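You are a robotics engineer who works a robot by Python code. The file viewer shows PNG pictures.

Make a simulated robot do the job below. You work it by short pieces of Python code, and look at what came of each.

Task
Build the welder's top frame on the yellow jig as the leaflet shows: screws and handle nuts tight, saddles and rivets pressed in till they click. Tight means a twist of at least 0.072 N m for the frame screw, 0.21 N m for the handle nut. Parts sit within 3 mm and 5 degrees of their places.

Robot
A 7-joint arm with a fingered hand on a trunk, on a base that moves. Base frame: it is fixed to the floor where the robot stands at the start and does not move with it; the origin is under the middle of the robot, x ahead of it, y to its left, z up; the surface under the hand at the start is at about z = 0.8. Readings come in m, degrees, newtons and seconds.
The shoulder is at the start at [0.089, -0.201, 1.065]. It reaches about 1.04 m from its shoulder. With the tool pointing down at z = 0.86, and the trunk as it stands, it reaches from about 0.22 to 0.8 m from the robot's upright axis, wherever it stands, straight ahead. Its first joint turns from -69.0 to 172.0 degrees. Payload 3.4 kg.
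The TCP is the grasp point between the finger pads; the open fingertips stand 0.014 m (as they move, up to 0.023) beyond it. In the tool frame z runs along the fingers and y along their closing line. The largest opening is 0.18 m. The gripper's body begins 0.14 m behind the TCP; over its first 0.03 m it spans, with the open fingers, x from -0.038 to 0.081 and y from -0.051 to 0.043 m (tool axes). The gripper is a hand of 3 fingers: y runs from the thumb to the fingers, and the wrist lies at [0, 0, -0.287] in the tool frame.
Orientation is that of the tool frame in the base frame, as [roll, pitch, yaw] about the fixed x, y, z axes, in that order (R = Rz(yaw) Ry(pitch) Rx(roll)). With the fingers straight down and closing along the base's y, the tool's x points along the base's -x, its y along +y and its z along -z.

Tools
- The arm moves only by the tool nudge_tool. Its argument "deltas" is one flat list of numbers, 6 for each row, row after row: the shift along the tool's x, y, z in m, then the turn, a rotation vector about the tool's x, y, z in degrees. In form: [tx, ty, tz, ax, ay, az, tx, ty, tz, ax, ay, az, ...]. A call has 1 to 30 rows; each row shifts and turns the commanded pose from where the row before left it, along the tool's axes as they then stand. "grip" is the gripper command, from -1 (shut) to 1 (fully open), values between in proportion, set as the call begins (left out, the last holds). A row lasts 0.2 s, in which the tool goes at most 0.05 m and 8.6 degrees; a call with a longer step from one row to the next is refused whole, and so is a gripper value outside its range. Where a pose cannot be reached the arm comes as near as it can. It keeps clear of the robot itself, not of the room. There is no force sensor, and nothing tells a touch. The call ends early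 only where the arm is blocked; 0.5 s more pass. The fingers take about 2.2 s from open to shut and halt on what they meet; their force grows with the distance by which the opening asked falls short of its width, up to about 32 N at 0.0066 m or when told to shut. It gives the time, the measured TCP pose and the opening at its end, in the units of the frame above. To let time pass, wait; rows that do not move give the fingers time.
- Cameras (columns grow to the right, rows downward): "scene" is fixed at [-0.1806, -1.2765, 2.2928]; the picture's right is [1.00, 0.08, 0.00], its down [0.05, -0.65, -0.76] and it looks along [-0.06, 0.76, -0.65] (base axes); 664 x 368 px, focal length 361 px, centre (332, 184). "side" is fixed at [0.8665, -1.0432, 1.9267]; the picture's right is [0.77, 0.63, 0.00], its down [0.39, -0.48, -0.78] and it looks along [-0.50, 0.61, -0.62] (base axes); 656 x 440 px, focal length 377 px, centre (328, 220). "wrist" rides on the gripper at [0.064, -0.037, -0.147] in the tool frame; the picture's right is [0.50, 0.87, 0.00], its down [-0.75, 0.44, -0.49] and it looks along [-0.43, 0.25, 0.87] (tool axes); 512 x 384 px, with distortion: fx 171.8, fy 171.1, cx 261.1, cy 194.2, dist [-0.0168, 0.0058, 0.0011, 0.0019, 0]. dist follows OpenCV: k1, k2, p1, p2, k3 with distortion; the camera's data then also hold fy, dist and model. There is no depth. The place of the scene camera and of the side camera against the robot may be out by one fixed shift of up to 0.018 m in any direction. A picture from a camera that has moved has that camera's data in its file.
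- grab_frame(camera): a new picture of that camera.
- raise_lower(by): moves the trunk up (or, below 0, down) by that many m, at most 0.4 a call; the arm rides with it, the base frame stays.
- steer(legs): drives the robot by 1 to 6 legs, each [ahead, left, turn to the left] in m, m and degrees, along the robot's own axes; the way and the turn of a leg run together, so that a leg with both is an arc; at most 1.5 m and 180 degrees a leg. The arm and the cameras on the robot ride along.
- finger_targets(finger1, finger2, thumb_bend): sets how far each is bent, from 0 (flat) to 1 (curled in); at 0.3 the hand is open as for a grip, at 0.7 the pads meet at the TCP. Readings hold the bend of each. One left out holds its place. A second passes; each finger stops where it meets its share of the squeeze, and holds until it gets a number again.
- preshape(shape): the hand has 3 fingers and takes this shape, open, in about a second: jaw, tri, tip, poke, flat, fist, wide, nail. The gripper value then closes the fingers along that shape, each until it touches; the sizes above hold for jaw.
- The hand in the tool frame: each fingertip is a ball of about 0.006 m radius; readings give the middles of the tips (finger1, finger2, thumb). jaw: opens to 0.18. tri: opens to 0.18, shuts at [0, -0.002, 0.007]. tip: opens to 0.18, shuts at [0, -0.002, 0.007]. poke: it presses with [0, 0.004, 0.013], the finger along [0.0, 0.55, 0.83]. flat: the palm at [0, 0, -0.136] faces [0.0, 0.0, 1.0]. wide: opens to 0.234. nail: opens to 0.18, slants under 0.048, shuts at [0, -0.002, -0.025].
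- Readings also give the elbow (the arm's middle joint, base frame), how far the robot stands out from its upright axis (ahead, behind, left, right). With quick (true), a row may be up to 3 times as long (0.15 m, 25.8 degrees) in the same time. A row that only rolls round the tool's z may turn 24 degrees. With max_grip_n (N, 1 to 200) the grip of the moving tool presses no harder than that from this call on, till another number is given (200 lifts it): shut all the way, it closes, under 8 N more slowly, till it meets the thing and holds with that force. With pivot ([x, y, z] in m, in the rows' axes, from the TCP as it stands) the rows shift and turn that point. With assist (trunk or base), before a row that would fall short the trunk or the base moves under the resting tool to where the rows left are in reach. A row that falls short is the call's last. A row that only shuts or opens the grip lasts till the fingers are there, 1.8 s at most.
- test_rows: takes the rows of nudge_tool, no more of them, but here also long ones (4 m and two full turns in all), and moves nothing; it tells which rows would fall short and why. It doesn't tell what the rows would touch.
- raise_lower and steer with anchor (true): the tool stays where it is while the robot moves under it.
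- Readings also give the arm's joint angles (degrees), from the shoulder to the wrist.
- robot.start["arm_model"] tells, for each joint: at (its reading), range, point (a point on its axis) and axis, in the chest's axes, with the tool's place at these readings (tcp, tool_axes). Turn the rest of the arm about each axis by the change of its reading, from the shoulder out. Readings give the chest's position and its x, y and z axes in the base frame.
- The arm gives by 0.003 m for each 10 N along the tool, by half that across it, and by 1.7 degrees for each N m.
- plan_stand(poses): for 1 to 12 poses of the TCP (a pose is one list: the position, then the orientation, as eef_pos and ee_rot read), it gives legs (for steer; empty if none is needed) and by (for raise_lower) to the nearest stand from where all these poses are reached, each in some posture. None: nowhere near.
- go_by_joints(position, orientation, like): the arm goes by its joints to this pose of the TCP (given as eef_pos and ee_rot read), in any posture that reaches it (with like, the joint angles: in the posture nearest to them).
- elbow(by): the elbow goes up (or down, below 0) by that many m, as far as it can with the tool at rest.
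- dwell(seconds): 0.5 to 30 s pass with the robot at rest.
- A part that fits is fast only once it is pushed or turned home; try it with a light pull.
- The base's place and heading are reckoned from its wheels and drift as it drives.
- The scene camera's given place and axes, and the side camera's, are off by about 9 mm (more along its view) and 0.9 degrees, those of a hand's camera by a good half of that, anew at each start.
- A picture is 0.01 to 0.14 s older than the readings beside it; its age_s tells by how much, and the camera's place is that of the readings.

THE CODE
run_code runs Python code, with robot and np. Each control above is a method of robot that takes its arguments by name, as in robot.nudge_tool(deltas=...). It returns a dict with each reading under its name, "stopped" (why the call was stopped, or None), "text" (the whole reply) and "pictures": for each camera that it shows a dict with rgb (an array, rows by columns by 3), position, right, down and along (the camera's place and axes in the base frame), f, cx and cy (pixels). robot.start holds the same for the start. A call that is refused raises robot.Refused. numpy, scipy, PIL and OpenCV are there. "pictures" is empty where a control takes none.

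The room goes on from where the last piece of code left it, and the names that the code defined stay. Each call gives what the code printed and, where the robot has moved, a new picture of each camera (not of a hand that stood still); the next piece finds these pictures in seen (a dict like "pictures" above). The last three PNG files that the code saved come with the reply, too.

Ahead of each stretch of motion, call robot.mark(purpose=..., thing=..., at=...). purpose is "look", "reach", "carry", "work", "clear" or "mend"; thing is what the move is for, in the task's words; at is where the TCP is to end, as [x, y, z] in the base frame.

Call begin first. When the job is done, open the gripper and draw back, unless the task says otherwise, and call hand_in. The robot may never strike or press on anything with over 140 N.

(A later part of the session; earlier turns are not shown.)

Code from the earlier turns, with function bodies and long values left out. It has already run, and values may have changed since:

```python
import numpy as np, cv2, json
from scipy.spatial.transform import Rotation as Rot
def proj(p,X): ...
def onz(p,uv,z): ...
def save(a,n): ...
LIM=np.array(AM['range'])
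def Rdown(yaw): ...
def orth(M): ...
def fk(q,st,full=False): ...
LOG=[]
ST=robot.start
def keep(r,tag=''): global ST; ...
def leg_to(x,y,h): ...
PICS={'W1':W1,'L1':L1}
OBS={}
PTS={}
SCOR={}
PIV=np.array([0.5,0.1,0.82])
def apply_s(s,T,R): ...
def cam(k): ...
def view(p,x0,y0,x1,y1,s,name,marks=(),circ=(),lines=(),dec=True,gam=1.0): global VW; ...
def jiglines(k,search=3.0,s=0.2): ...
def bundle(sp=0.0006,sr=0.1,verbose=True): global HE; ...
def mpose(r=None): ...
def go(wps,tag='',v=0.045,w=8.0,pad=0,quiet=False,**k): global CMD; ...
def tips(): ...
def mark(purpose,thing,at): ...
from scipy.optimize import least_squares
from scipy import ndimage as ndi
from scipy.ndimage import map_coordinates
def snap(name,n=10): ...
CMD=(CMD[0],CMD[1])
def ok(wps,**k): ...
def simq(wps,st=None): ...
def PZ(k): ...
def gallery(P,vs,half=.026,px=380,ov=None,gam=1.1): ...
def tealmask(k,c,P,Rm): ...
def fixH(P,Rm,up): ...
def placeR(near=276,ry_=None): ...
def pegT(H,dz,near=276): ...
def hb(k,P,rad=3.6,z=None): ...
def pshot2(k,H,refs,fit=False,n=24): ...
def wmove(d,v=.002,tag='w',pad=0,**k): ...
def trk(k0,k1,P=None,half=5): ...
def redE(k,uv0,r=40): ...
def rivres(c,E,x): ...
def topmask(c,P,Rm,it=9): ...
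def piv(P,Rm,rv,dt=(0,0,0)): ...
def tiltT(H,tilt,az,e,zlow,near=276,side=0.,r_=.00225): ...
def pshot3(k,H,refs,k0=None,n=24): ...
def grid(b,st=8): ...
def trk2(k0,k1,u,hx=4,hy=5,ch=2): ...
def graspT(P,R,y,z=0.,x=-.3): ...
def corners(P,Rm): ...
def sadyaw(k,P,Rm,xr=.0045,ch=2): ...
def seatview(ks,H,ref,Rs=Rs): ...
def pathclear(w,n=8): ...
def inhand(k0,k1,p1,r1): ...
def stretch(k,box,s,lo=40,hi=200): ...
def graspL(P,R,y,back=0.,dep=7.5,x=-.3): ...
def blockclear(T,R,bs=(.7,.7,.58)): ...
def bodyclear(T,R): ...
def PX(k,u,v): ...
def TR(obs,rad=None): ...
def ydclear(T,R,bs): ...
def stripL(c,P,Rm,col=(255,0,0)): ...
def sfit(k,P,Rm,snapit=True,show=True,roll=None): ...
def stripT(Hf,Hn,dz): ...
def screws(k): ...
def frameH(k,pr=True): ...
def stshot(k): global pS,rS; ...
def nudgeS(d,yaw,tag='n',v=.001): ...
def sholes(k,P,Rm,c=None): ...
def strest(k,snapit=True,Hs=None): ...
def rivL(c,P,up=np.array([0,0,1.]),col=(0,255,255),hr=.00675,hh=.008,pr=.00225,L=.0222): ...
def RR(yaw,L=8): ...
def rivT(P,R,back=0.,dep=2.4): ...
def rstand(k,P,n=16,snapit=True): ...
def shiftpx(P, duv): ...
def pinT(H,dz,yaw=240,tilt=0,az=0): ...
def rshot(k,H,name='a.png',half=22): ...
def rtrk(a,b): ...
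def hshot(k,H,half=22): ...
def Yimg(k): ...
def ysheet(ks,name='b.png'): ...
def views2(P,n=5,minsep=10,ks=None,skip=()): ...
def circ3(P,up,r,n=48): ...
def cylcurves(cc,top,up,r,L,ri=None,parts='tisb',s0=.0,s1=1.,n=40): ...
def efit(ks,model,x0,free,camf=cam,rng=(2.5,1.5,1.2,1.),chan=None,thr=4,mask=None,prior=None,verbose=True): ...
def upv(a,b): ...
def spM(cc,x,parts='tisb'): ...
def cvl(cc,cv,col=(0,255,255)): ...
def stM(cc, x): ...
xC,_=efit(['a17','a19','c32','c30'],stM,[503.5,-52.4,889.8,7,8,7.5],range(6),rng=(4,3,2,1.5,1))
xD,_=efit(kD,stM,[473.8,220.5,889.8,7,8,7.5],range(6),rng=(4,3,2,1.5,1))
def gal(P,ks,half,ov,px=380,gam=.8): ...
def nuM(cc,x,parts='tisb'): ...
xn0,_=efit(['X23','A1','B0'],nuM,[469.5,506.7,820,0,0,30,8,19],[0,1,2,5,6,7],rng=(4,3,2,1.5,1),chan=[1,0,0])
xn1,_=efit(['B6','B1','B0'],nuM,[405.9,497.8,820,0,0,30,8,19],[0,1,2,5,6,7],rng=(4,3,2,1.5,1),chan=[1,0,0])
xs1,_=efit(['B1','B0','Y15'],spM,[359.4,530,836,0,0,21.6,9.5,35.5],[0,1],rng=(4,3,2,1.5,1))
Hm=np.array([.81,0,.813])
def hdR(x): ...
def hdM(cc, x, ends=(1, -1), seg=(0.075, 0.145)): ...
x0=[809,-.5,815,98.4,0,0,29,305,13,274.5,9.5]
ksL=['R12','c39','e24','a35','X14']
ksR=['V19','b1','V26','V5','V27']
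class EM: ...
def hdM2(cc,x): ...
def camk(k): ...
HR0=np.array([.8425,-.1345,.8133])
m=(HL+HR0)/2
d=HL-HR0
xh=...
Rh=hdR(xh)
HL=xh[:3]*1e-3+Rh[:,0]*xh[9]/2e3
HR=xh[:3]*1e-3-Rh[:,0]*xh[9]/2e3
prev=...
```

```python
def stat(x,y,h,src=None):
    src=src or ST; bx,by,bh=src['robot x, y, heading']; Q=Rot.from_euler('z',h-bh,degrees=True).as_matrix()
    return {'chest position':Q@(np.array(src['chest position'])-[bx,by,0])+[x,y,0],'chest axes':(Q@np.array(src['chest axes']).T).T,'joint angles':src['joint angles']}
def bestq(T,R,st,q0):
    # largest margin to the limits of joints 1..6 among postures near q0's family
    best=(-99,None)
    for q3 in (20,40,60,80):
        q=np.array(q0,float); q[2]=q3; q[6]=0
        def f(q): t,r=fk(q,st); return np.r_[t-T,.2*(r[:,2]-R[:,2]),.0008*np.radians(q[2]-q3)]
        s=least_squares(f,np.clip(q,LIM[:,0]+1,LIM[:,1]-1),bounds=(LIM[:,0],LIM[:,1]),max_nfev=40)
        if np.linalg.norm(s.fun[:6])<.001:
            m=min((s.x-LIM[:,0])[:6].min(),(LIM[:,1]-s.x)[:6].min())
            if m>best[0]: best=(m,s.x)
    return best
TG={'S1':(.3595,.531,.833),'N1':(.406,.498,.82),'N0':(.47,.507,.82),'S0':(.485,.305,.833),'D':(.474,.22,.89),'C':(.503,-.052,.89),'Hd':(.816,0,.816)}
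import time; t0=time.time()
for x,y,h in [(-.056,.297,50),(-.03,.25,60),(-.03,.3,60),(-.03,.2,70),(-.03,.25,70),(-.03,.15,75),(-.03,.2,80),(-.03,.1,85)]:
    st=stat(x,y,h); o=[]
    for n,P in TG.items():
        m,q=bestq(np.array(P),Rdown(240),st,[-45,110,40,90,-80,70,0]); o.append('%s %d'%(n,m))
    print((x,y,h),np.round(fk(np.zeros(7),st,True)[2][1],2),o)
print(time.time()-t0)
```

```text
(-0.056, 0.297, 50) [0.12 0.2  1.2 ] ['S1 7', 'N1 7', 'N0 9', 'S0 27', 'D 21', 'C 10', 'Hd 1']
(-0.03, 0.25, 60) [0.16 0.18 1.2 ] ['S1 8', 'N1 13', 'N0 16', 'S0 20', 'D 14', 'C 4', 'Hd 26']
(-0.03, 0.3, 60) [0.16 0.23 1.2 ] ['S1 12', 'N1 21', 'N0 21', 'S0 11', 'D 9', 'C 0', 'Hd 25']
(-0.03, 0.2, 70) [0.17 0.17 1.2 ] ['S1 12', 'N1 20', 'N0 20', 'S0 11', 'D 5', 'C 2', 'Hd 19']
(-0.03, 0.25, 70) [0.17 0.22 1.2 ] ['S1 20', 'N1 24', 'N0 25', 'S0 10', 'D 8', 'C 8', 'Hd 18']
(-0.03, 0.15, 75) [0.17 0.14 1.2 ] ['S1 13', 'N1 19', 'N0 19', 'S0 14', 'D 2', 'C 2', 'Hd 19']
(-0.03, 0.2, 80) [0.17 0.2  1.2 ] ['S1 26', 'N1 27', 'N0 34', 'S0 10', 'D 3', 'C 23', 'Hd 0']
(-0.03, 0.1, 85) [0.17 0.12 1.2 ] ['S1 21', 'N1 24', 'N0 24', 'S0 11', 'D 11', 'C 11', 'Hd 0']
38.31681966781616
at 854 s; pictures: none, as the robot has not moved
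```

```python
def fam(T,st,q0,R=None):
    R=Rdown(240) if R is None else R; out=[]
    for q3 in (0,20,40,60,80,100):
        q=np.array(q0,float); q[2]=q3; q[6]=0
        def f(q): t,r=fk(q,st); return np.r_[t-T,.2*(r[:,2]-R[:,2]),.002*np.radians(q[2]-q3)]
        def J(q):
            t,r,pts,axs=fk(q,st,True); return np.radians(1)*np.vstack([np.array([np.cross(a,t-p) for a,p in zip(axs,pts)]).T,.2*np.array([np.cross(a,r[:,2]) for a in axs]).T,.002*np.eye(7)[2]])
        s=least_squares(f,np.clip(q,LIM[:,0]+1,LIM[:,1]-1),jac=J,bounds=(LIM[:,0],LIM[:,1]),max_nfev=60)
        if np.linalg.norm(s.fun[:6])<.001: out.append((min((s.x-LIM[:,0])[:6].min(),(LIM[:,1]-s.x)[:6].min()),s.x))
    return max(out,key=lambda t:t[0]) if out else (-99,np.zeros(7))
TG['M']=(.488,.084,.90)
for x,y,h in [(-.056,.297,50),(-.05,.25,60),(-.07,.25,62),(-.05,.2,68),(-.05,.28,58)]:
    st=stat(x,y,h); print((x,y,h))
    for n,P in TG.items():
        m,q=fam(np.array(P),st,[-45,90,40,90,-80,70,0]); print('  ',n,int(m),np.round(q[:6]).astype(int),np.round(fk(q,st,True)[2][3],2))
```

```text
(-0.056, 0.297, 50)
   S1 7 [-58 139  40 111 -79  55] [0.48 0.26 1.32]
   N1 6 [-60 130  40 110 -82  57] [0.49 0.21 1.29]
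   N0 7 [-51 140  20 101 -64  45] [0.47 0.24 1.35]
   S0 27 [ -23   81   20  117 -100   88] [ 0.41 -0.04  1.14]
   D 13 [-49  67  60 123 -99 102] [ 0.34 -0.1   1.11]
   C 9 [ 42 137 -91 105 -56  48] [ 0.23 -0.11  1.4 ]
   Hd 21 [  38   73    0   24 -128   90] [0.46 0.03 1.12]
   M 4 [ -62   51   79  117 -100  105] [ 0.24 -0.16  1.1 ]
(-0.05, 0.25, 60)
   S1 7 [-58 132  40 111 -81  58] [0.5  0.26 1.3 ]
   N1 13 [-47 134  20 111 -74  46] [0.49 0.25 1.35]
   N0 17 [-49 130  20 102 -70  49] [0.5  0.23 1.33]
   S0 21 [ -38   71   40  120 -104   94] [ 0.43 -0.05  1.1 ]
   D 1 [ -40   54   61  126 -105  114] [ 0.36 -0.09  1.04]
   C 0 [ -66   30   90  108 -104  106] [ 0.18 -0.18  1.09]
   Hd 29 [-36  79  43  36 -97  84] [ 0.46 -0.02  1.14]
   M 4 [ 33 143 -83 123 -59  39] [ 0.3  -0.06  1.45]
(-0.07, 0.25, 62)
   S1 8 [-46 138  20 111 -70  45] [0.46 0.29 1.36]
   N1 19 [-46 128  20 110 -76  50] [0.48 0.23 1.33]
   N0 18 [-48 125  20 100 -71  52] [0.49 0.22 1.32]
   S0 12 [ -30   62   40  117 -109  103] [ 0.4  -0.04  1.05]
   D 0 [ -40   52   64  123 -106  115] [ 0.34 -0.08  1.04]
   C 0 [ -66   30   91  105 -104  105] [ 0.18 -0.18  1.09]
   Hd 30 [-19  98 -51  33 -18  66] [0.48 0.04 1.22]
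   M 4 [ 36 142 -85 120 -59  42] [ 0.28 -0.06  1.44]
(-0.05, 0.2, 68)
   S1 9 [-47 138  20 109 -69  45] [0.47 0.29 1.36]
   N1 19 [-46 127  20 108 -76  50] [0.5  0.24 1.33]
   N0 18 [-47 123  20  99 -72  53] [0.51 0.22 1.31]
   S0 9 [ -29   59   41  120 -111  105] [ 0.44 -0.04  1.04]
   D 0 [ -42   51   65  127 -105  115] [ 0.39 -0.1   1.03]
   C 0 [ -57   23   96  112 -110  115] [ 0.2  -0.18  1.04]
   Hd 10 [ -12   61   76   47 -152  104] [ 0.46 -0.    1.04]
   M 1 [ 43 145 -88 125 -66  45] [ 0.31 -0.1   1.43]
(-0.05, 0.28, 58)
   S1 8 [-58 130  40 114 -83  58] [0.51 0.26 1.3 ]
   N1 15 [-46 132  20 114 -77  47] [0.49 0.25 1.34]
   N0 18 [-48 128  20 104 -72  50] [0.5  0.23 1.33]
   S0 16 [ -34   66   40  121 -107   99] [ 0.41 -0.04  1.07]
   D 0 [ -40   52   63  126 -105  115] [ 0.34 -0.08  1.04]
   C 0 [ -66   31   91  106 -104  105] [ 0.17 -0.16  1.09]
   Hd 28 [-33  82  32  31 -89  82] [0.46 0.   1.15]
   M 4 [ 35 142 -85 121 -59  41] [ 0.28 -0.05  1.45]
at 854 s; pictures: none, as the robot has not moved
```

```python
for tag,r in LOG:
    if r['time']<94:
        p=np.array(r['eef_pos'])
        if min(np.linalg.norm(p[:2]-[.503,-.052]),np.linalg.norm(p[:2]-[.474,.22]),np.linalg.norm(p[:2]-[.489,.084]))<.06 and tag!='ft': print(tag,r['time'],np.round(p,3),np.round(r['ee_rot']),np.round(r['joint angles']),r['chest position'])
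hs={}
for tag,r in LOG: hs[round(r['chest position'][2],2)]=(r['chest position'],r['chest axes'],r['robot x, y, heading'])
for k in sorted(hs): print(k,hs[k])
```

```text
hoverA 16.7 [ 0.502 -0.046  0.847] [ 172.    1. -171.] [ 88. 148. -84. 101. -70.  85.  84.] [-0.0075, 0.3482, 1.0678]
insA 17.8 [ 0.501 -0.045  0.836] [ 172.    0. -171.] [ 88. 147. -85. 101. -71.  84.  84.] [-0.0076, 0.3485, 1.0678]
seatA 18.5 [ 0.5   -0.045  0.835] [ 172.    1. -171.] [ 88. 147. -86. 101. -71.  84.  84.] [-0.0084, 0.3484, 1.0695]
grip 23.7 [ 0.502 -0.045  0.832] [ 172.    0. -171.] [ 88. 147. -86. 101. -71.  84.  84.] [-0.0077, 0.35, 1.0691]
upA 24.9 [ 0.501 -0.044  0.911] [-180.   -0. -170.] [ 84. 147. -72. 103. -73.  92.  89.] [-0.0078, 0.3501, 1.0692]
carryB 36.5 [0.475 0.215 0.844] [180.   0.   6.] [ 77. 123. -63. 128. -76.  85. -38.] [-0.0066, 0.3497, 1.0688]
carryB 46.3 [0.48  0.209 0.842] [-179.    3.    8.] [ 77. 123. -65. 125. -75.  85. -43.] [-0.0064, 0.3479, 1.0708]
insB 47.5 [0.48  0.208 0.831] [-180.    4.    9.] [ 76. 122. -66. 125. -76.  85. -44.] [-0.0061, 0.3479, 1.0708]
seatB 48.3 [0.479 0.209 0.825] [-180.    4.    9.] [ 76. 122. -67. 125. -76.  84. -44.] [-0.0062, 0.3478, 1.0709]
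grip 50.0 [0.478 0.208 0.826] [-180.    3.    9.] [ 76. 122. -67. 125. -76.  84. -44.] [-0.008, 0.3488, 1.0707]
upB 51.2 [0.476 0.208 0.91 ] [-180.   -0.    0.] [ 77. 125. -53. 125. -70.  93. -34.] [-0.0052, 0.3494, 1.0679]
carryR1 67.7 [0.531 0.094 0.846] [180.  -0. -89.] [ 70. 136. -71. 114. -71.  76.  29.] [-0.0068, 0.3485, 1.0686]
alignR1 69.0 [0.53  0.09  0.842] [-180.    0.  -86.] [ 71. 137. -72. 114. -71.  75.  25.] [-0.0068, 0.3484, 1.0687]
alignR1 70.2 [0.529 0.09  0.84 ] [180.   0. -85.] [ 71. 136. -72. 114. -71.  75.  24.] [-0.0067, 0.3485, 1.0686]
alignR1 71.0 [0.53  0.091 0.844] [-180.    3.  -82.] [ 73. 137. -74. 113. -70.  76.  19.] [-0.0075, 0.3496, 1.0692]
insR1 72.4 [0.53  0.09  0.839] [180.   3. -83.] [ 73. 137. -74. 113. -70.  76.  20.] [-0.0075, 0.3494, 1.0694]
insR1 73.9 [0.528 0.09  0.833] [-180.    2.  -83.] [ 73. 136. -75. 114. -72.  75.  21.] [-0.0076, 0.3494, 1.0694]
grip 75.5 [0.529 0.09  0.834] [-180.    2.  -83.] [ 73. 136. -75. 114. -72.  75.  21.] [-0.0078, 0.3495, 1.0694]
carryR2 86.6 [0.432 0.079 0.846] [180.   1. -84.] [ 95. 146. -77. 128. -79.  92.  27.] [-0.0067, 0.3484, 1.0691]
insR2 87.6 [0.431 0.08  0.841] [-180.    0.  -84.] [ 95. 146. -77. 129. -80.  91.  28.] [-0.0066, 0.3484, 1.0691]
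insR2 88.7 [0.432 0.078 0.835] [180.  -1. -84.] [ 95. 146. -78. 129. -81.  92.  28.] [-0.0068, 0.3484, 1.0695]
grip 89.9 [0.432 0.078 0.835] [180.  -1. -84.] [ 95. 146. -78. 129. -81.  91.  28.] [-0.0069, 0.3484, 1.0695]
upR2 91.1 [0.441 0.077 0.924] [180.   0. -84.] [ 91. 144. -64. 123. -71. 100.  27.] [-0.0071, 0.3497, 1.0685]
1.07 ([0.0086, 0.0203, 1.0711], [[0.723, 0.6521, -0.228], [-0.6685, 0.7437, 0.0072], [0.1742, 0.1472, 0.9736]], [-0.0472, -0.0226, 42.2])
1.2 ([-0.0282, -0.0095, 1.2001], [[0.7417, 0.6672, -0.0695], [-0.6685, 0.7437, 0.0051], [0.0551, 0.0426, 0.9976]], [-0.0471, -0.0225, 42.2])
at 854 s; pictures: none, as the robot has not moved
```

```python
def trunkst(z):
    a,b=hs[1.07],hs[1.2]; f=(z-1.0711)/(1.2001-1.0711)
    Ra,Rb=orth(np.array(a[1]).T),orth(np.array(b[1]).T); rv=Rot.from_matrix(Rb@Ra.T).as_rotvec(); g_=min(f,1.4)
    P=np.array(a[0])+(np.array(b[0])-a[0])*g_; P[2]=z
    return {'chest position':P,'chest axes':(Rot.from_rotvec(rv*g_).as_matrix()@Ra).T,'robot x, y, heading':b[2],'joint angles':ST['joint angles']}
t0=time.time(); RES=[]
for z in (1.2,1.3):
  for x in (-.03,-.09):
    for y in (.1,.2,.28):
      for h in (52,60,68):
        st=stat(x,y,h,trunkst(z)); o={}
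        for n in ('S1','N1','D','C','M','Hd'): o[n]=int(fam(np.array(TG[n]),st,[-45,90,40,90,-80,70,0])[0])
        RES.append(((z,x,y,h),o))
for k,o in sorted(RES,key=lambda t:-min(v for n,v in t[1].items() if n!='Hd'))[:20]: print(k,o)
print(time.time()-t0)
```

```text
(1.2, -0.09, 0.2, 60) {'S1': 5, 'N1': 8, 'D': 14, 'C': 7, 'M': 5, 'Hd': 17}
(1.2, -0.03, 0.28, 52) {'S1': 5, 'N1': 6, 'D': 11, 'C': 3, 'M': 5, 'Hd': 37}
(1.2, -0.09, 0.28, 52) {'S1': 7, 'N1': 7, 'D': 14, 'C': 11, 'M': 3, 'Hd': -99}
(1.3, -0.03, 0.28, 68) {'S1': 3, 'N1': 4, 'D': 16, 'C': 16, 'M': 12, 'Hd': 27}
(1.3, -0.09, 0.28, 68) {'S1': 4, 'N1': 10, 'D': 13, 'C': 2, 'M': 15, 'Hd': -99}
(1.2, -0.09, 0.1, 68) {'S1': 3, 'N1': 7, 'D': 13, 'C': 5, 'M': 1, 'Hd': 28}
(1.2, -0.03, 0.1, 68) {'S1': 4, 'N1': 3, 'D': 12, 'C': 1, 'M': 0, 'Hd': 22}
(1.2, -0.03, 0.2, 60) {'S1': 6, 'N1': 5, 'D': 13, 'C': 0, 'M': 6, 'Hd': 25}
(1.2, -0.03, 0.2, 68) {'S1': 8, 'N1': 17, 'D': 0, 'C': 6, 'M': 2, 'Hd': 10}
(1.2, -0.03, 0.28, 60) {'S1': 8, 'N1': 17, 'D': 0, 'C': 0, 'M': 1, 'Hd': 19}
(1.2, -0.03, 0.28, 68) {'S1': 20, 'N1': 22, 'D': 6, 'C': 3, 'M': 0, 'Hd': 20}
(1.2, -0.09, 0.2, 52) {'S1': 0, 'N1': 2, 'D': 22, 'C': 8, 'M': 1, 'Hd': -99}
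(1.2, -0.09, 0.2, 68) {'S1': 13, 'N1': 19, 'D': 0, 'C': 0, 'M': 5, 'Hd': 31}
(1.2, -0.09, 0.28, 60) {'S1': 12, 'N1': 20, 'D': 0, 'C': 0, 'M': 6, 'Hd': -99}
(1.2, -0.09, 0.28, 68) {'S1': 25, 'N1': 28, 'D': 6, 'C': 17, 'M': 0, 'Hd': -99}
(1.3, -0.03, 0.2, 68) {'S1': 0, 'N1': 0, 'D': 7, 'C': 10, 'M': 15, 'Hd': 26}
(1.3, -0.03, 0.28, 60) {'S1': 0, 'N1': 0, 'D': 7, 'C': 16, 'M': 15, 'Hd': 26}
(1.3, -0.09, 0.2, 68) {'S1': 0, 'N1': 1, 'D': 8, 'C': 17, 'M': 14, 'Hd': -99}
(1.3, -0.09, 0.28, 60) {'S1': 1, 'N1': 0, 'D': 8, 'C': 19, 'M': 15, 'Hd': -99}
(1.2, -0.03, 0.1, 52) {'S1': -99, 'N1': -99, 'D': 27, 'C': 0, 'M': 13, 'Hd': 17}
110.48635125160217
at 854 s; pictures: none, as the robot has not moved
```

```python
def fam2(T,st,q3s=(0,15,30,45,60,75,90)):
    out=[]
    for q3 in q3s:
        q=np.array([-40,85,q3,95,-90,80,0.])
        def f(q): t,r=fk(q,st); return np.r_[t-T,.2*(r[:,2]-[0,0,-1]),.002*np.radians(q[2]-q3)]
        def J(q):
            t,r,pts,axs=fk(q,st,True); return np.radians(1)*np.vstack([np.array([np.cross(a,t-p) for a,p in zip(axs,pts)]).T,.2*np.array([np.cross(a,r[:,2]) for a in axs]).T,.002*np.eye(7)[2]])
        L=LIM.copy(); L[2,0]=-20
        s=least_squares(f,np.clip(q,L[:,0]+1,L[:,1]-1),jac=J,bounds=(L[:,0],L[:,1]),max_nfev=40)
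        if np.linalg.norm(s.fun[:6])<.001: out.append((min((s.x-LIM[:,0])[:6].min(),(LIM[:,1]-s.x)[:6].min()),s.x))
    return max(out,key=lambda t:t[0]) if out else (-99,np.zeros(7))
for x,y,h in [(-.03,.28,68),(-.03,.28,60),(-.03,.24,65)]:
  for z,ns in ((1.2,('S1','N1','S0','Hd')),(1.3,('S0','D','C','M','Hd')),(1.37,('D','C','M'))):
    st=stat(x,y,h,trunkst(z)); print((x,y,h,z))
    for n in ns:
        m,q=fam2(np.array(TG[n]),st); print('  ',n,int(m),np.round(q[:6]).astype(int),np.round(fk(q,st,True)[2][3],2))
```

```text
(-0.03, 0.28, 68, 1.2)
   S1 17 [-48 119  30 122 -88  59] [0.54 0.28 1.3 ]
   N1 22 [-37 114  15 121 -88  57] [0.54 0.23 1.3 ]
   S0 14 [ -52   52   60  127 -108  101] [ 0.4  -0.04  1.06]
   Hd 11 [ -22   60   89   46 -152  103] [0.46 0.04 1.05]
(-0.03, 0.28, 68, 1.3)
   S0 19 [ -47   49   42  120 -119   92] [ 0.38 -0.04  1.12]
   D 10 [ -56   36   62  127 -115  101] [ 0.3  -0.09  1.12]
   C 9 [ -56   14   90  105 -120  105] [ 0.16 -0.1   1.1 ]
   M 0 [ -65   22   76  120 -112   98] [ 0.2  -0.13  1.15]
   Hd 27 [ -33   64   60   29 -121   82] [0.47 0.03 1.17]
(-0.03, 0.28, 68, 1.37)
   D 12 [ -45   26   55  123 -129  102] [ 0.25 -0.06  1.12]
   C 9 [ -44   10   90  102 -133  105] [ 0.15 -0.05  1.1 ]
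   M 9 [ -47   13   75  117 -129  105] [ 0.17 -0.06  1.11]
(-0.03, 0.28, 60, 1.2)
   S1 12 [-51 135  30 118 -80  51] [0.51 0.29 1.34]
   N1 17 [-46 130  20 117 -80  48] [0.52 0.25 1.34]
   S0 14 [ -39   62   45  125 -107  100] [ 0.42 -0.04  1.07]
   Hd 23 [ -33   71   59   41 -115   91] [ 0.46 -0.01  1.11]
(-0.03, 0.28, 60, 1.3)
   S0 27 [ -37   63   26  116 -116   87] [ 0.41 -0.04  1.15]
   D 8 [ -43   43   51  125 -119  106] [ 0.31 -0.09  1.09]
   C 0 [ -66   25   78  106 -111   95] [ 0.16 -0.16  1.16]
   M 0 [ -44   26   73  121 -123  114] [ 0.21 -0.1   1.06]
   Hd 27 [  -8   65   45   30 -133   85] [0.46 0.02 1.16]
(-0.03, 0.28, 60, 1.37)
   D 20 [ -45   42   43  120 -123   95] [ 0.3  -0.09  1.16]
   C 12 [ -53   20   75  102 -123   96] [ 0.15 -0.12  1.15]
   M 8 [ -43   22   66  117 -130  106] [ 0.18 -0.08  1.11]
(-0.03, 0.24, 65, 1.2)
   S1 14 [-51 133  30 115 -79  52] [0.51 0.29 1.33]
   N1 16 [-44 131  16 115 -77  46] [0.52 0.26 1.35]
   S0 12 [ -37   60   45  124 -109  103] [ 0.44 -0.04  1.05]
   Hd 13 [ -23   62   73   49 -138  101] [ 0.46 -0.01  1.06]
(-0.03, 0.24, 65, 1.3)
   S0 27 [ -38   62   27  116 -116   88] [ 0.43 -0.05  1.15]
   D 8 [ -43   42   52  126 -119  106] [ 0.33 -0.1   1.09]
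   C 0 [ -66   21   79  109 -112   96] [ 0.17 -0.18  1.15]
   M 3 [ -48   25   73  123 -121  112] [ 0.23 -0.13  1.07]
   Hd 32 [ -28   66   45   35 -114   81] [ 0.47 -0.02  1.17]
(-0.03, 0.24, 65, 1.37)
   D 19 [ -45   41   43  121 -124   96] [ 0.32 -0.1   1.16]
   C 9 [ -44   13   82  107 -132  105] [ 0.16 -0.11  1.11]
   M 4 [ -39   16   69  120 -135  111] [ 0.19 -0.08  1.08]
at 854 s; pictures: none, as the robot has not moved
```

```python
RES=[]
for x in (-.14,-.2,-.26):
    for y in (.2,.28,.36):
      for h in (46,54,62):
        st=stat(x,y,h); o={}
        for n in ('S1','N0','D','C','M'): o[n]=int(fam2(np.array(TG[n]),st,(15,35,55,75))[0])
        RES.append(((x,y,h),o))
for k,o in sorted(RES,key=lambda t:-min(t[1].values()))[:12]: print(k,o)
sc=seen['scene']
def onzs(p,uv,z):
    d=np.array(p['along'])+np.array(p['right'])*(uv[0]-p['cx'])/p['f']+np.array(p['down'])*(uv[1]-p['cy'])/p['f']; P=np.array(p['position']); return P+d*(z-P[2])/d[2]
for uv,z in [((258,219),.8),((272,290),0),((252,367),.8),((165,219),.8),((190,185),0.),((190,95),.8)]: print(uv,z,np.round(onzs(sc,uv,z),2))
save(cv2.resize(sc['rgb'],None,fx=2.5,fy=2.5,interpolation=cv2.INTER_CUBIC),'a.png')
```

```text
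(-0.26, 0.36, 54) {'S1': 20, 'N0': 12, 'D': 10, 'C': 13, 'M': 10}
(-0.2, 0.2, 62) {'S1': 11, 'N0': 9, 'D': 14, 'C': 6, 'M': 7}
(-0.26, 0.36, 46) {'S1': 6, 'N0': 6, 'D': 24, 'C': 11, 'M': 13}
(-0.14, 0.28, 54) {'S1': 9, 'N0': 11, 'D': 10, 'C': 4, 'M': 5}
(-0.2, 0.36, 46) {'S1': 9, 'N0': 9, 'D': 19, 'C': 9, 'M': 4}
(-0.26, 0.28, 54) {'S1': 7, 'N0': 5, 'D': 17, 'C': 8, 'M': 4}
(-0.26, 0.2, 62) {'S1': 9, 'N0': 3, 'D': 20, 'C': 3, 'M': 9}
(-0.2, 0.28, 54) {'S1': 8, 'N0': 11, 'D': 17, 'C': 2, 'M': 9}
(-0.14, 0.28, 46) {'S1': 2, 'N0': 3, 'D': 21, 'C': 8, 'M': 1}
(-0.14, 0.36, 46) {'S1': 10, 'N0': 10, 'D': 13, 'C': 1, 'M': 10}
(-0.14, 0.2, 54) {'S1': 2, 'N0': 1, 'D': 19, 'C': 0, 'M': 2}
(-0.14, 0.2, 62) {'S1': 8, 'N0': 12, 'D': 8, 'C': 3, 'M': 0}
(258, 219) 0.8 [-0.71  0.12  0.8 ]
(272, 290) 0 [-0.73  0.18  0.  ]
(252, 367) 0.8 [-0.55 -0.68  0.8 ]
(165, 219) 0.8 [-1.24  0.08  0.8 ]
(190, 185) 0.0 [-1.77  1.27  0.  ]
(190, 95) 0.8 [-1.68  1.58  0.8 ]
at 854 s; pictures: a.png
```

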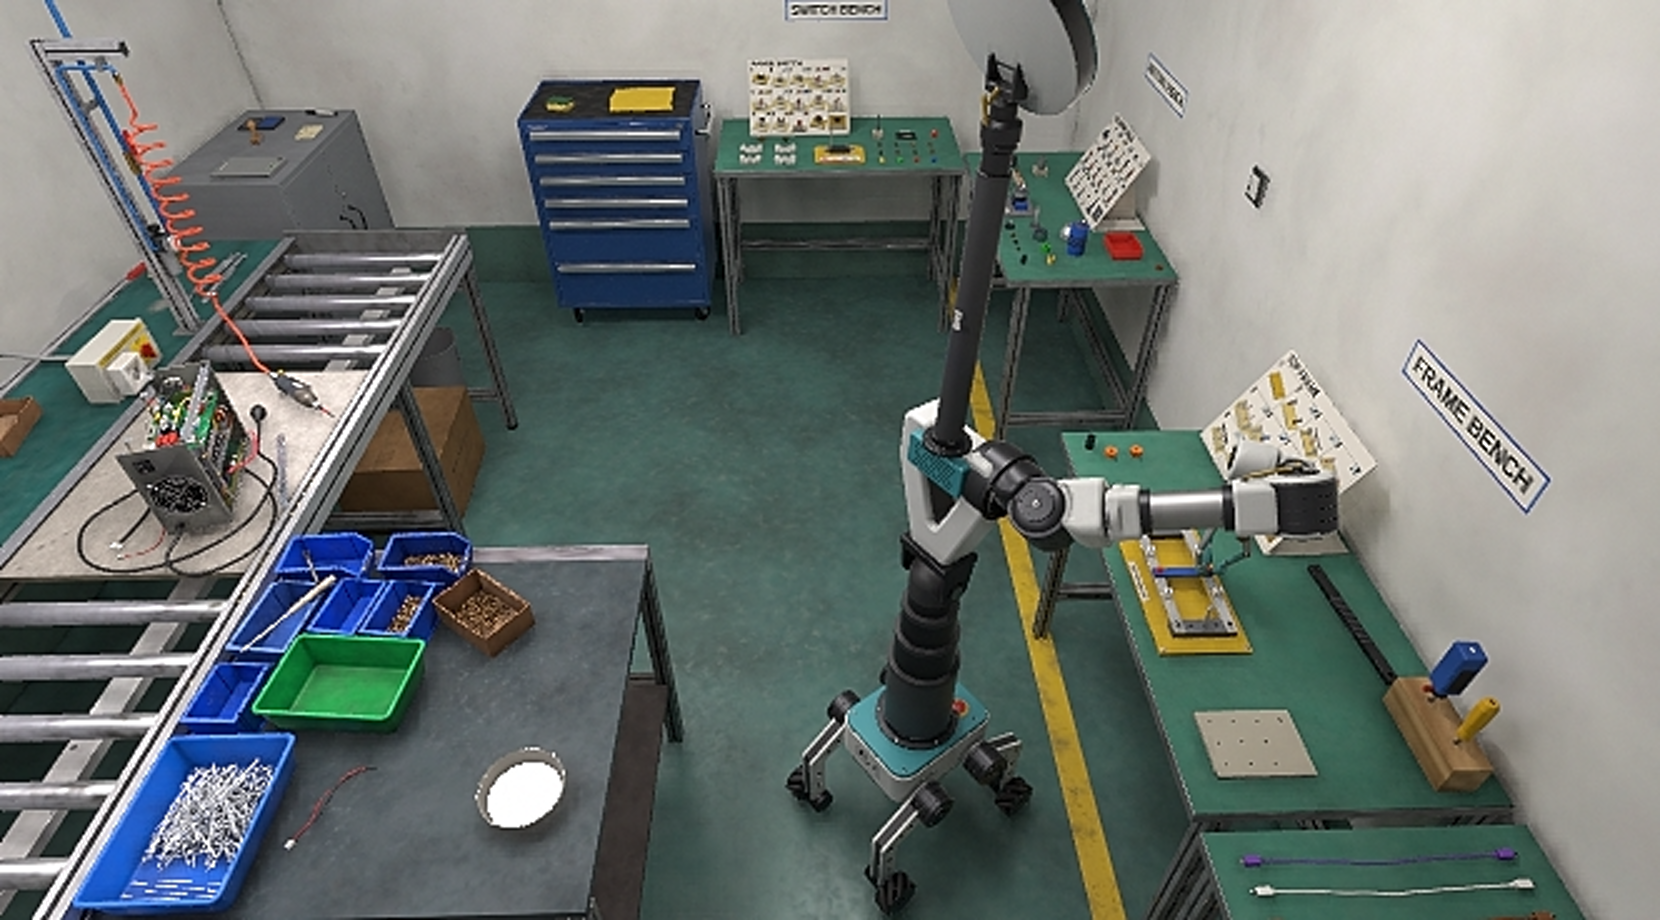

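```python
for x,y,h,z in [(-.26,.36,51,1.2),(-.24,.33,54,1.2),(-.24,.36,54,1.26)]:
    st=stat(x,y,h,trunkst(z)); print((x,y,h,z))
    for n in ('S1','N1','N0','S0','D','M','C'):
        m,q=fam2(np.array(TG[n]),st,range(10,91,10)); print('  ',n,int(m),np.round(q[:6]).astype(int),np.round(fk(q,st,True)[2][3],2))
poses=[list(TG[n])+[180,0,-120] for n in ('S1','N1','N0','S0','D','M','C','Hd')]
print(robot.plan_stand(poses=poses)['text'][:600])
print(robot.plan_stand(poses=poses[:-1])['text'][:600])
```

```text
(-0.26, 0.36, 51, 1.2)
   S1 16 [-49 128  20  92 -64  53] [0.28 0.25 1.32]
   N1 17 [-48 129  10  86 -54  48] [0.28 0.25 1.33]
   N0 11 [-54 133  10  73 -43  51] [0.29 0.28 1.31]
   S0 41 [-25  96  10  78 -81  73] [0.25 0.06 1.22]
   D 16 [ -35   76   50   82 -102   99] [0.19 0.   1.13]
   M 12 [ -47   69   70   73 -108  102] [ 0.16 -0.03  1.12]
   C 10 [ -55   69   80   53 -110   98] [ 0.15 -0.04  1.14]
(-0.24, 0.33, 54, 1.2)
   S1 17 [-48 129  18  94 -63  51] [0.31 0.25 1.33]
   N1 18 [-47 127  13  89 -59  50] [0.31 0.23 1.32]
   N0 13 [-52 131  10  76 -46  51] [0.31 0.26 1.32]
   S0 31 [-35  86  30  84 -92  81] [0.26 0.03 1.18]
   D 16 [ -46   73   60   88 -101   98] [ 0.22 -0.02  1.13]
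   M 4 [ -38   62   71   81 -116  110] [ 0.17 -0.04  1.08]
   C 8 [ -45   61   83   64 -122  107] [ 0.16 -0.06  1.09]
(-0.24, 0.36, 54, 1.26)
   S1 9 [-57 134  10  91 -56  40] [0.3  0.29 1.38]
   N1 7 [-59 128  10  85 -55  42] [0.3  0.26 1.36]
   N0 1 [-65 131  10  72 -42  45] [0.31 0.29 1.34]
   S0 31 [-34  92  10  79 -83  66] [0.26 0.06 1.26]
   D 20 [ -46   71   50   84 -103   91] [ 0.2  -0.01  1.18]
   M 12 [ -40   60   65   76 -117  103] [ 0.15 -0.02  1.12]
   C 10 [ -34   58   77   58 -134  104] [ 0.15 -0.02  1.11]
legs: [[0.15, 0.0, 0.0]]
by: 0.0
legs: [[0.15, 0.0, 0.0]]
by: 0.0
at 854 s; pictures: scene, wrist, side
```

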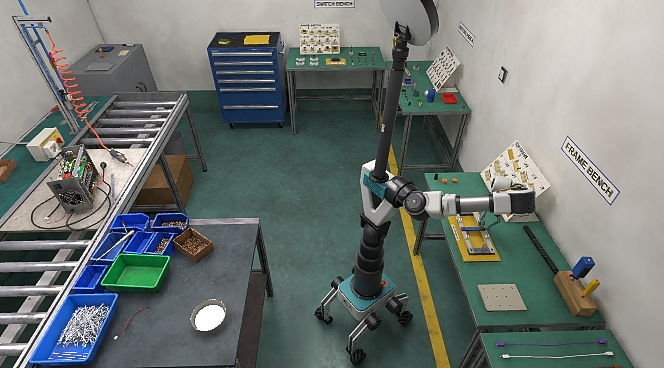

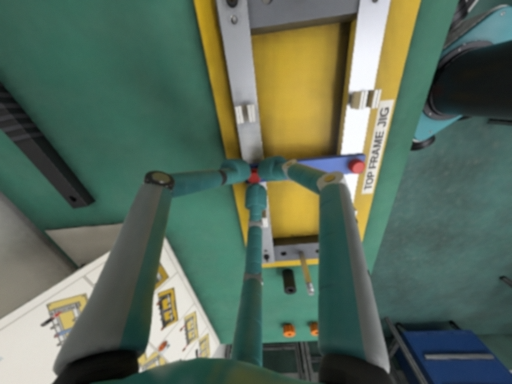

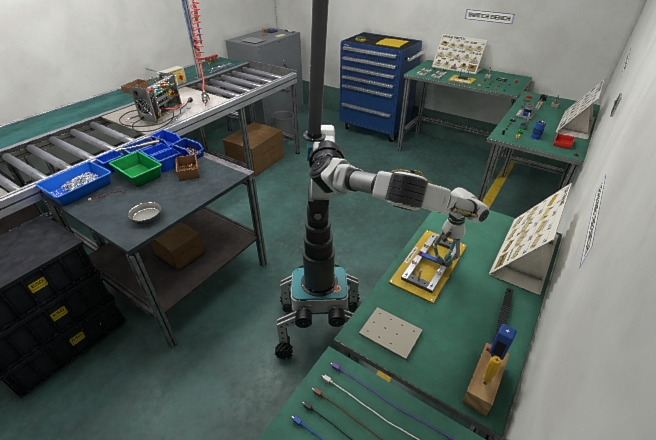

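```python
mark('clear','second rivet',[.54,.09,.94])
go([(CMD[0]+[0,0,.01],CMD[1],.01),(np.array([.545,.085,.94]),Rdown(240),.035)],'up',grip=-.68)
print(tips(),ST['bend'],ST['shape'])
snap('e30',16); print(jiglines('e30')); bundle(verbose=False)
leg=leg_to(-.26,.36,51); print(leg)
mark('reach','spacer',[.3595,.531,.833])
r=keep(robot.steer(legs=[leg]),'standC'); print(r['stopped'],r['robot x, y, heading'],r['eef_pos'],r['ee_rot'],r['joint angles'])
CUR='C'; SCOR['C']=SCOR['B'].copy(); CMD=mpose(); snap('f0',16)
```

```text
t 855.3 pos [544.8  87.8 940.6] w 0.0268 q [-40 127  30  99 -67  68 100] err [-0.2  2.8  0.6] [-0.18 -0.16 -0.08]
[[17.9, 10.4, 7.3], [-17.8, 10.6, 8.2], [0.8, -21.4, 7.8]] [0.64, 0.63, 0.64] jaw
JcLn-JcLf:50 JcLf-JcRf:47 JcRn-JcLn:19 
[0.13190485772628643, 0.4179054092695291, 8.799999999999997]
None [-0.2668, 0.3688, 50.4] [0.3069, 0.5643, 0.9405] [-179.8, -0.2, -111.5] [-40.0, 126.7, 30.2, 99.3, -66.8, 68.2, 99.8]
at 858 s; pictures: scene, wrist, side
```

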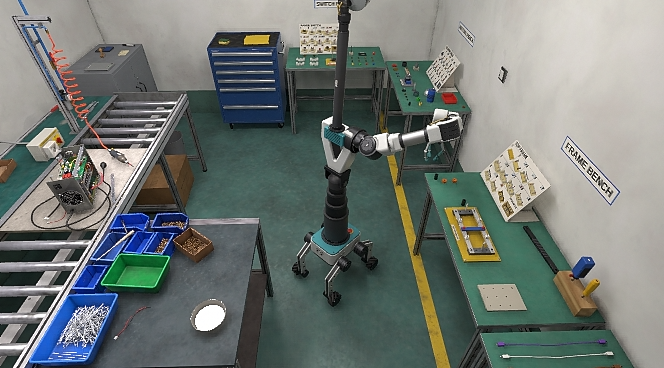

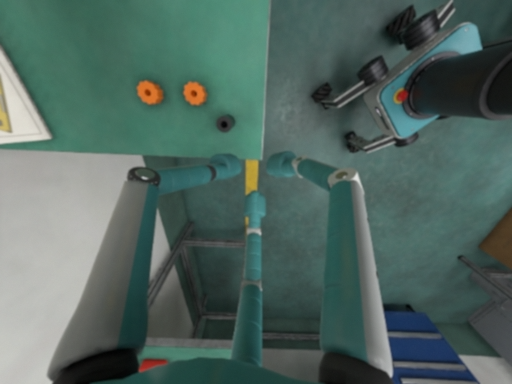

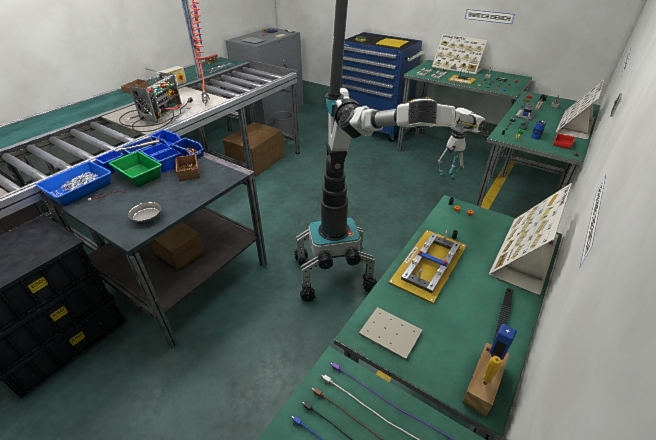

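```python
cc=cam('f0')
for nm,x_,uv in (('S1',xs1,(226,124)),('N0',xn0,(149,92)),('N1',xn1,(194,93))): print(nm,proj(cc,x_[:3]*1e-3),np.round(onz(cc,uv,x_[2]*1e-3)*1e3,1),x_[:3])
def seed(k,x,uv): x=np.array(x,float); x[:2]=onz(cam(k),uv,x[2]*1e-3)[:2]*1e3; return x
a,_=efit(['f0'],spM,seed('f0',xs1,(226,124.5)),[0,1],rng=(3,2,1.5,1))
b0_,_=efit(['f0'],nuM,seed('f0',xn0,(148.5,93)),[0,1],rng=(3,2,1.5,1),chan=[1,0,0])
b1_,_=efit(['f0'],nuM,seed('f0',xn1,(194,94)),[0,1],rng=(3,2,1.5,1),chan=[1,0,0])
print(a[:2]-xs1[:2],b0_[:2]-xn0[:2],b1_[:2]-xn1[:2])
view(PICS['f0'],125,65,250,145,14,'a.png',gam=.7,lines=cvl(cc,spM(cc,a))+cvl(cc,nuM(cc,b0_))+cvl(cc,nuM(cc,b1_))); print([n for n in PTS])
```

```text
S1 [221.3567162  119.31652666] [352.8 536.1 836. ] [359.53713209 530.88108973 836.        ]
N0 [144.30509997  87.1273785 ] [464.1 511.8 819.9] [469.5977681  506.76908701 819.89655825]
N1 [190.58011267  86.98632956] [401.6 504.3 820.8] [405.99004746 497.68391848 820.78979813]
[356.39 536.56 836.     0.     0.    21.6    9.5   35.5 ] sd [0.1  0.09] n 92 med 0.1
[466.54 512.41 819.9    0.     0.    27.99   6.91  13.59] sd [0.14 0.09] n 98 med 0.27
[402.4  504.56 820.79   0.     0.    28.12   6.94  13.42] sd [0.15 0.08] n 96 med 0.21
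[-3.14835416  5.67655472] [-3.06119854  5.63837718] [-3.58837623  6.8752046 ]
['A0', 'A1', 'A3', 'B0', 'R0', 'R1', 'Astud', 'N0', 'N1', 'S0', 'PLf', 'PLn', 'JLf', 'JLn', 'lf712_380', 'lf868_610', 'lf628_558', 'lf368_580', 'lf330_520', 'lf535_292', 'lf860_505', 'lf240_605', 'lf232_200', 'lf885_355', 'lf1022_392', 'lf1052_290', 'lf838_288', 'lf897_130', 'lf508_612', 'lf535_520', 'lf1040_610', 'lf85_110', 'lf1015_505', 'B1', 'B2', 'B3', 'R2', 'JcLn', 'JcLf', 'JcRn', 'JcRf', 'PRn', 'PRf', 'Q0', 'Q1', 'Q2', 'Q4', 'S1', 'Tc', 'LfBL', 'C0', 'C1', 'Cstud', 'Q3', 'Q5', 'C3', 'C2', 'U0', 'U1', 'U2', 'U3', 'U4', 'U5', 'U6', 'U7', 'U8', 'D3', 'D0', 'Dstud', 'Dfo', 'Dfi', 'Dno', 'Dni', 'H0', 'Cno', 'Cni', 'Cfo', 'Cfi', 'D2', 'D1', 'Fr', 'Fm', 'Fl', 'NR', 'Nr', 'Nm', 'Nl', 'NL', 'h0', 'h1', 'h2', 'h3', 'h4', 'h5', 'h6', 'h7', 'h8', 's0', 's1', 's2', 's3', 'h9', 'FR', 'FL', 'Nm2', 'Nr2', 'NL2', 'Nl2', 'NR2', 'FL2', 'Fm2', 'Fl2', 'NR3', 'NR4']
at 858 s; pictures: a.png
```

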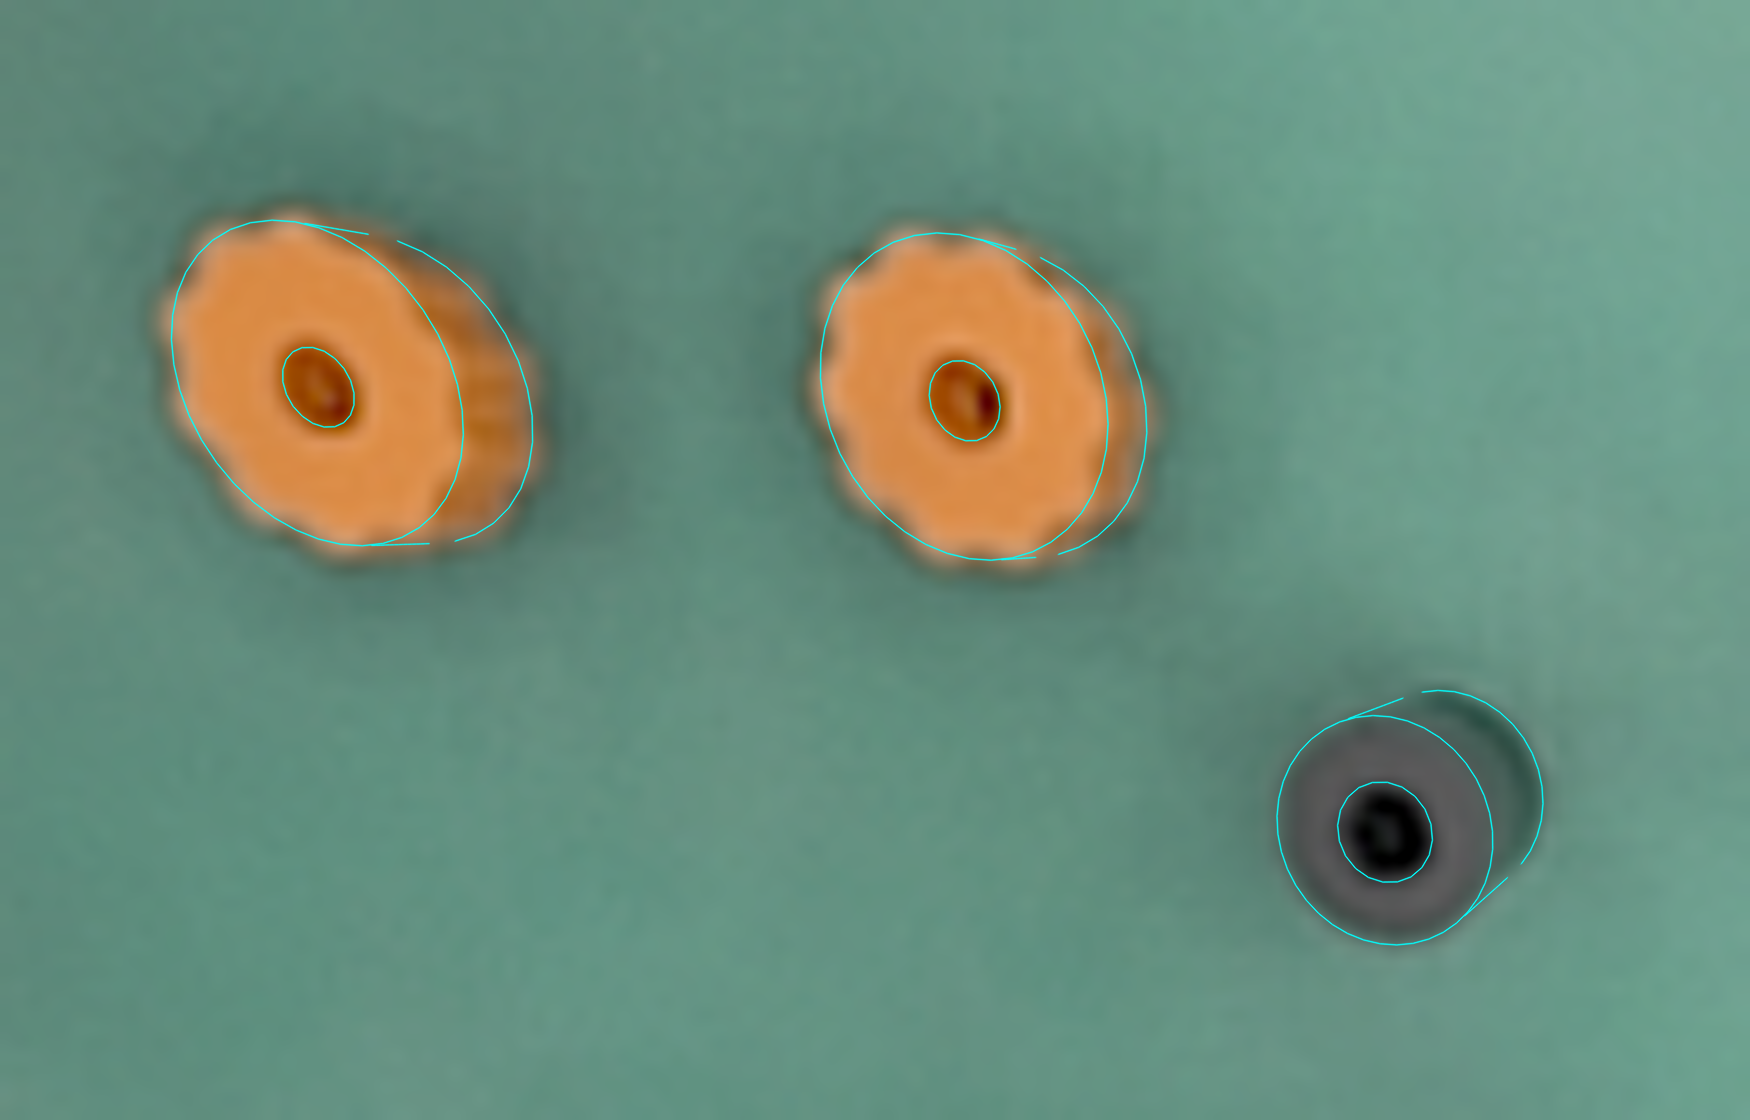

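```python
print({n:np.round(PTS[n]*1e3,1) for n in('N0','N1','S1','S0','Cstud','Dstud')}, list(OBS.items())[0])
def inv_s(s,T,R):
    Q=Rot.from_rotvec(s[3:]).as_matrix(); return Q.T@(T-PIV-s[:3])+PIV,Q.T@R
def retie(verbose=False):
    global CMD
    raw=inv_s(SCOR[CUR],*CMD); bundle(verbose=verbose); CMD=apply_s(SCOR[CUR],*raw)
for n,x_ in (('S1',a),('N0',b0_),('N1',b1_)): OBS[('f0',n)]=(proj(cc,x_[:3]*1e-3),.4)
retie(['f0'])
xs1,_=efit(['f0'],spM,xs1,[0,1],rng=(3,2,1.5,1))
PS=xs1[:3]*1e-3; Dt=xD[:3]*1e-3; Ct=xC[:3]*1e-3
Ry=Rdown(250)
wps=[(PS+[0,0,.03],Ry),(PS+[0,0,-.003],Ry),(PS+[0,0,.05],Ry),(Dt+[0,.03,.05],Ry),(Dt+[0,0,.035],Ry),(Dt+[0,0,-.03],Ry),(Dt+[0,0,.03],Ry),(np.array([.485,.305,.90]),Ry),(np.array([.485,.305,.833]),Ry),(np.array([.485,.305,.94]),Ry),(Ct+[0,0,.045],Ry),(Ct+[0,0,-.03],Ry),(Ct+[0,0,.03],Ry)]
print(ok(wps)); simq(wps)
```

```text
{'N0': array([469.5, 506.7, 819.5]), 'N1': array([406. , 497.5, 820.8]), 'S1': array([359.4, 529.9, 836.1]), 'S0': array([485. , 305. , 835.3]), 'Cstud': array([503.5, -52.5, 889.7]), 'Dstud': array([473.8, 220.5, 889.9])} (('W1', 'A0'), (array([212.16812134, 123.49545288]), 0.3))
HE [ 0.97  9.33 -4.87] [ 0.272 -0.259  0.047] cost 777.9 3296 ('C', [5.6, 0.6, -0.1], [-0.0, 0.0, 0.49])
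f0 n 3 rms 0.06 d [ 0.  0. -0.] [0. 0. 0.] sd [0.6 0.6 0.6] [] lines []
[359.36 529.88 836.     0.     0.    21.6    9.5   35.5 ] sd [0.1  0.09] n 92 med 0.1
True
[359 530 866] [-48 122  28  93 -70  62  89] e 0.0000 elbow [0.28 0.22 1.31] min z 1.31 wrist [0.36 0.53 1.15]
[359 530 833] [-52 123  28  92 -70  58  89] e 0.0000 elbow [0.29 0.23 1.3 ] min z 1.30 wrist [0.36 0.53 1.12]
[359 530 886] [-46 122  28  93 -69  65  89] e 0.0000 elbow [0.28 0.21 1.32] min z 1.31 wrist [0.36 0.53 1.17]
[474 250 941] [ -19   78   43   82 -105  107   53] e 0.0000 elbow [0.21 0.03 1.13] min z 1.13 wrist [0.47 0.25 1.23]
[474 220 926] [ -21   73   48   82 -109  109   49] e 0.0000 elbow [0.19 0.02 1.11] min z 1.11 wrist [0.47 0.22 1.21]
[474 220 861] [ -21   70   42   81 -111  102   49] e 0.0000 elbow [0.18 0.02 1.09] min z 1.09 wrist [0.47 0.22 1.15]
[474 220 921] [ -21   73   47   82 -109  108   49] e 0.0000 elbow [0.19 0.02 1.11] min z 1.10 wrist [0.47 0.22 1.21]
[485 305 900] [-23  89  26  79 -91  89  59] e 0.0000 elbow [0.23 0.05 1.19] min z 1.12 wrist [0.48 0.31 1.19]
[485 305 833] [-30  92  20  78 -85  76  59] e 0.0000 elbow [0.24 0.06 1.2 ] min z 1.19 wrist [0.48 0.31 1.12]
[485 305 940] [-21  90  30  79 -91  95  59] e 0.0000 elbow [0.23 0.05 1.2 ] min z 1.19 wrist [0.48 0.31 1.23]
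[503 -52 936] [ -36   70   84   52 -131  111    6] e 0.0000 elbow [ 0.16 -0.01  1.12] min z 1.10 wrist [ 0.5  -0.05  1.22]
[503 -52 861] [ -32   66   75   52 -129  103    6] e 0.0000 elbow [ 0.15 -0.01  1.09] min z 1.09 wrist [ 0.5  -0.05  1.15]
[503 -52 921] [ -35   69   82   52 -130  109    6] e 0.0000 elbow [ 0.16 -0.01  1.11] min z 1.10 wrist [ 0.5  -0.05  1.21]
at 858 s; pictures: scene, wrist, side
```

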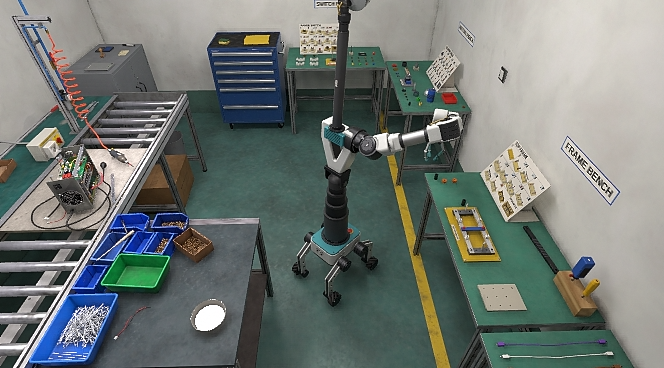

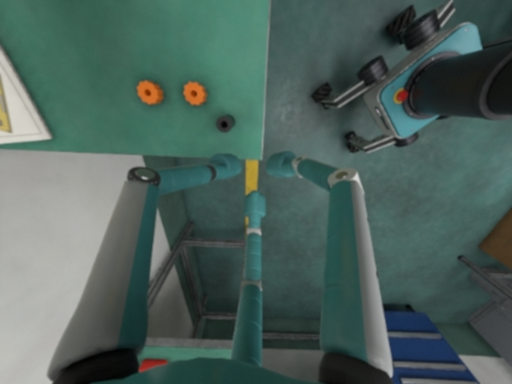

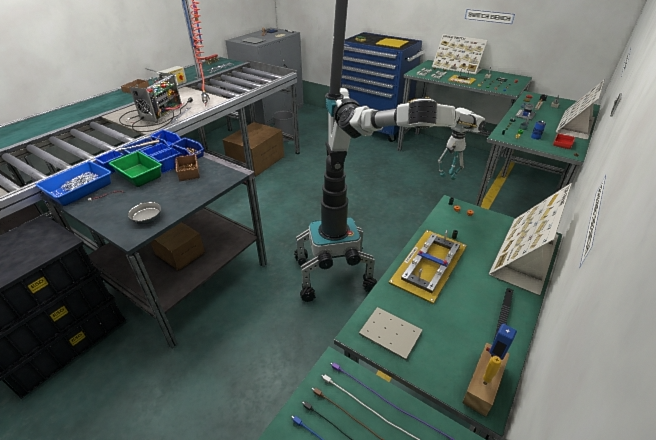

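```python
mark('reach','spacer',PS+[0,0,-.003])
go([(PS+[-.004,.003,.04],Ry,.035),(PS+[0,0,.02],Ry,.015)],'sp',pad=1,grip=-.6)
def fingmask(k,E,m=2.0):
    # drop edge points that lie on or next to the teal fingers
    im=PICS[k]['f32']; t=(im[...,2]-im[...,0]>14)&(im[...,1]-im[...,2]<9)&(im[...,1]-im[...,0]>16)
    t=ndi.binary_opening(t,iterations=2); D=ndi.distance_transform_edt(~t)
    return map_coordinates(D,[E[:,1],E[:,0]],order=1,mode='nearest')>m
def spshot(k,x,free=(0,1),half=30,n=16,model=spM,chan=None,extra=(),**kw):
    snap(k,n); cc=cam(k); x,ob_=efit([k],model,x,list(free),rng=(3,2,1.5,1),mask=fingmask,chan=chan,**kw); T,R=PZ(k)
    print(k,'t',ST['time'],'top in tool',np.round(R.T@(x[:3]*1e-3-T)*1e3,1),'top-TCP',np.round(x[:3]-T*1e3,1),'pose-cmd',np.round((T-CMD[0])*1e3,1),tips())
    u=proj(cc,x[:3]*1e-3); box=(int(u[0])-half,int(u[1])-half-6,int(u[0])+half,int(u[1])+half-6); E,_,gd,_=ob_[k]
    save(np.hstack([view(PICS[k],*box,440/half,None,gam=.6,lines=cvl(cc,model(cc,x))+list(extra),marks=[(e,(255,0,0)) for e in E[gd]]),view(PICS[k],*box,440/half,None,gam=.6)]),'a.png'); return x
x1=spshot('f1',xs1)
```

```text
t 859.9 pos [359.3 528.5 856.6] w 0.0334 q [-47 123  26  94 -70  60  91] err [-0.1 -1.4  0.6] [ 0.03  0.09 -0.01]
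[359.26 529.62 836.     0.     0.    21.6    9.5   35.5 ] sd [0.08 0.09] n 83 med 0.1
f1 t 859.9 top in tool [-1.2  0.8 20.3] top-TCP [ -0.4   1.4 -20.3] pose-cmd [ 0.3 -1.7  0.3] [[20.5, 12.0, 8.1], [-21.1, 12.4, 8.1], [0.1, -24.0, 8.4]]
at 860 s; pictures: scene, wrist, side, a.png
```

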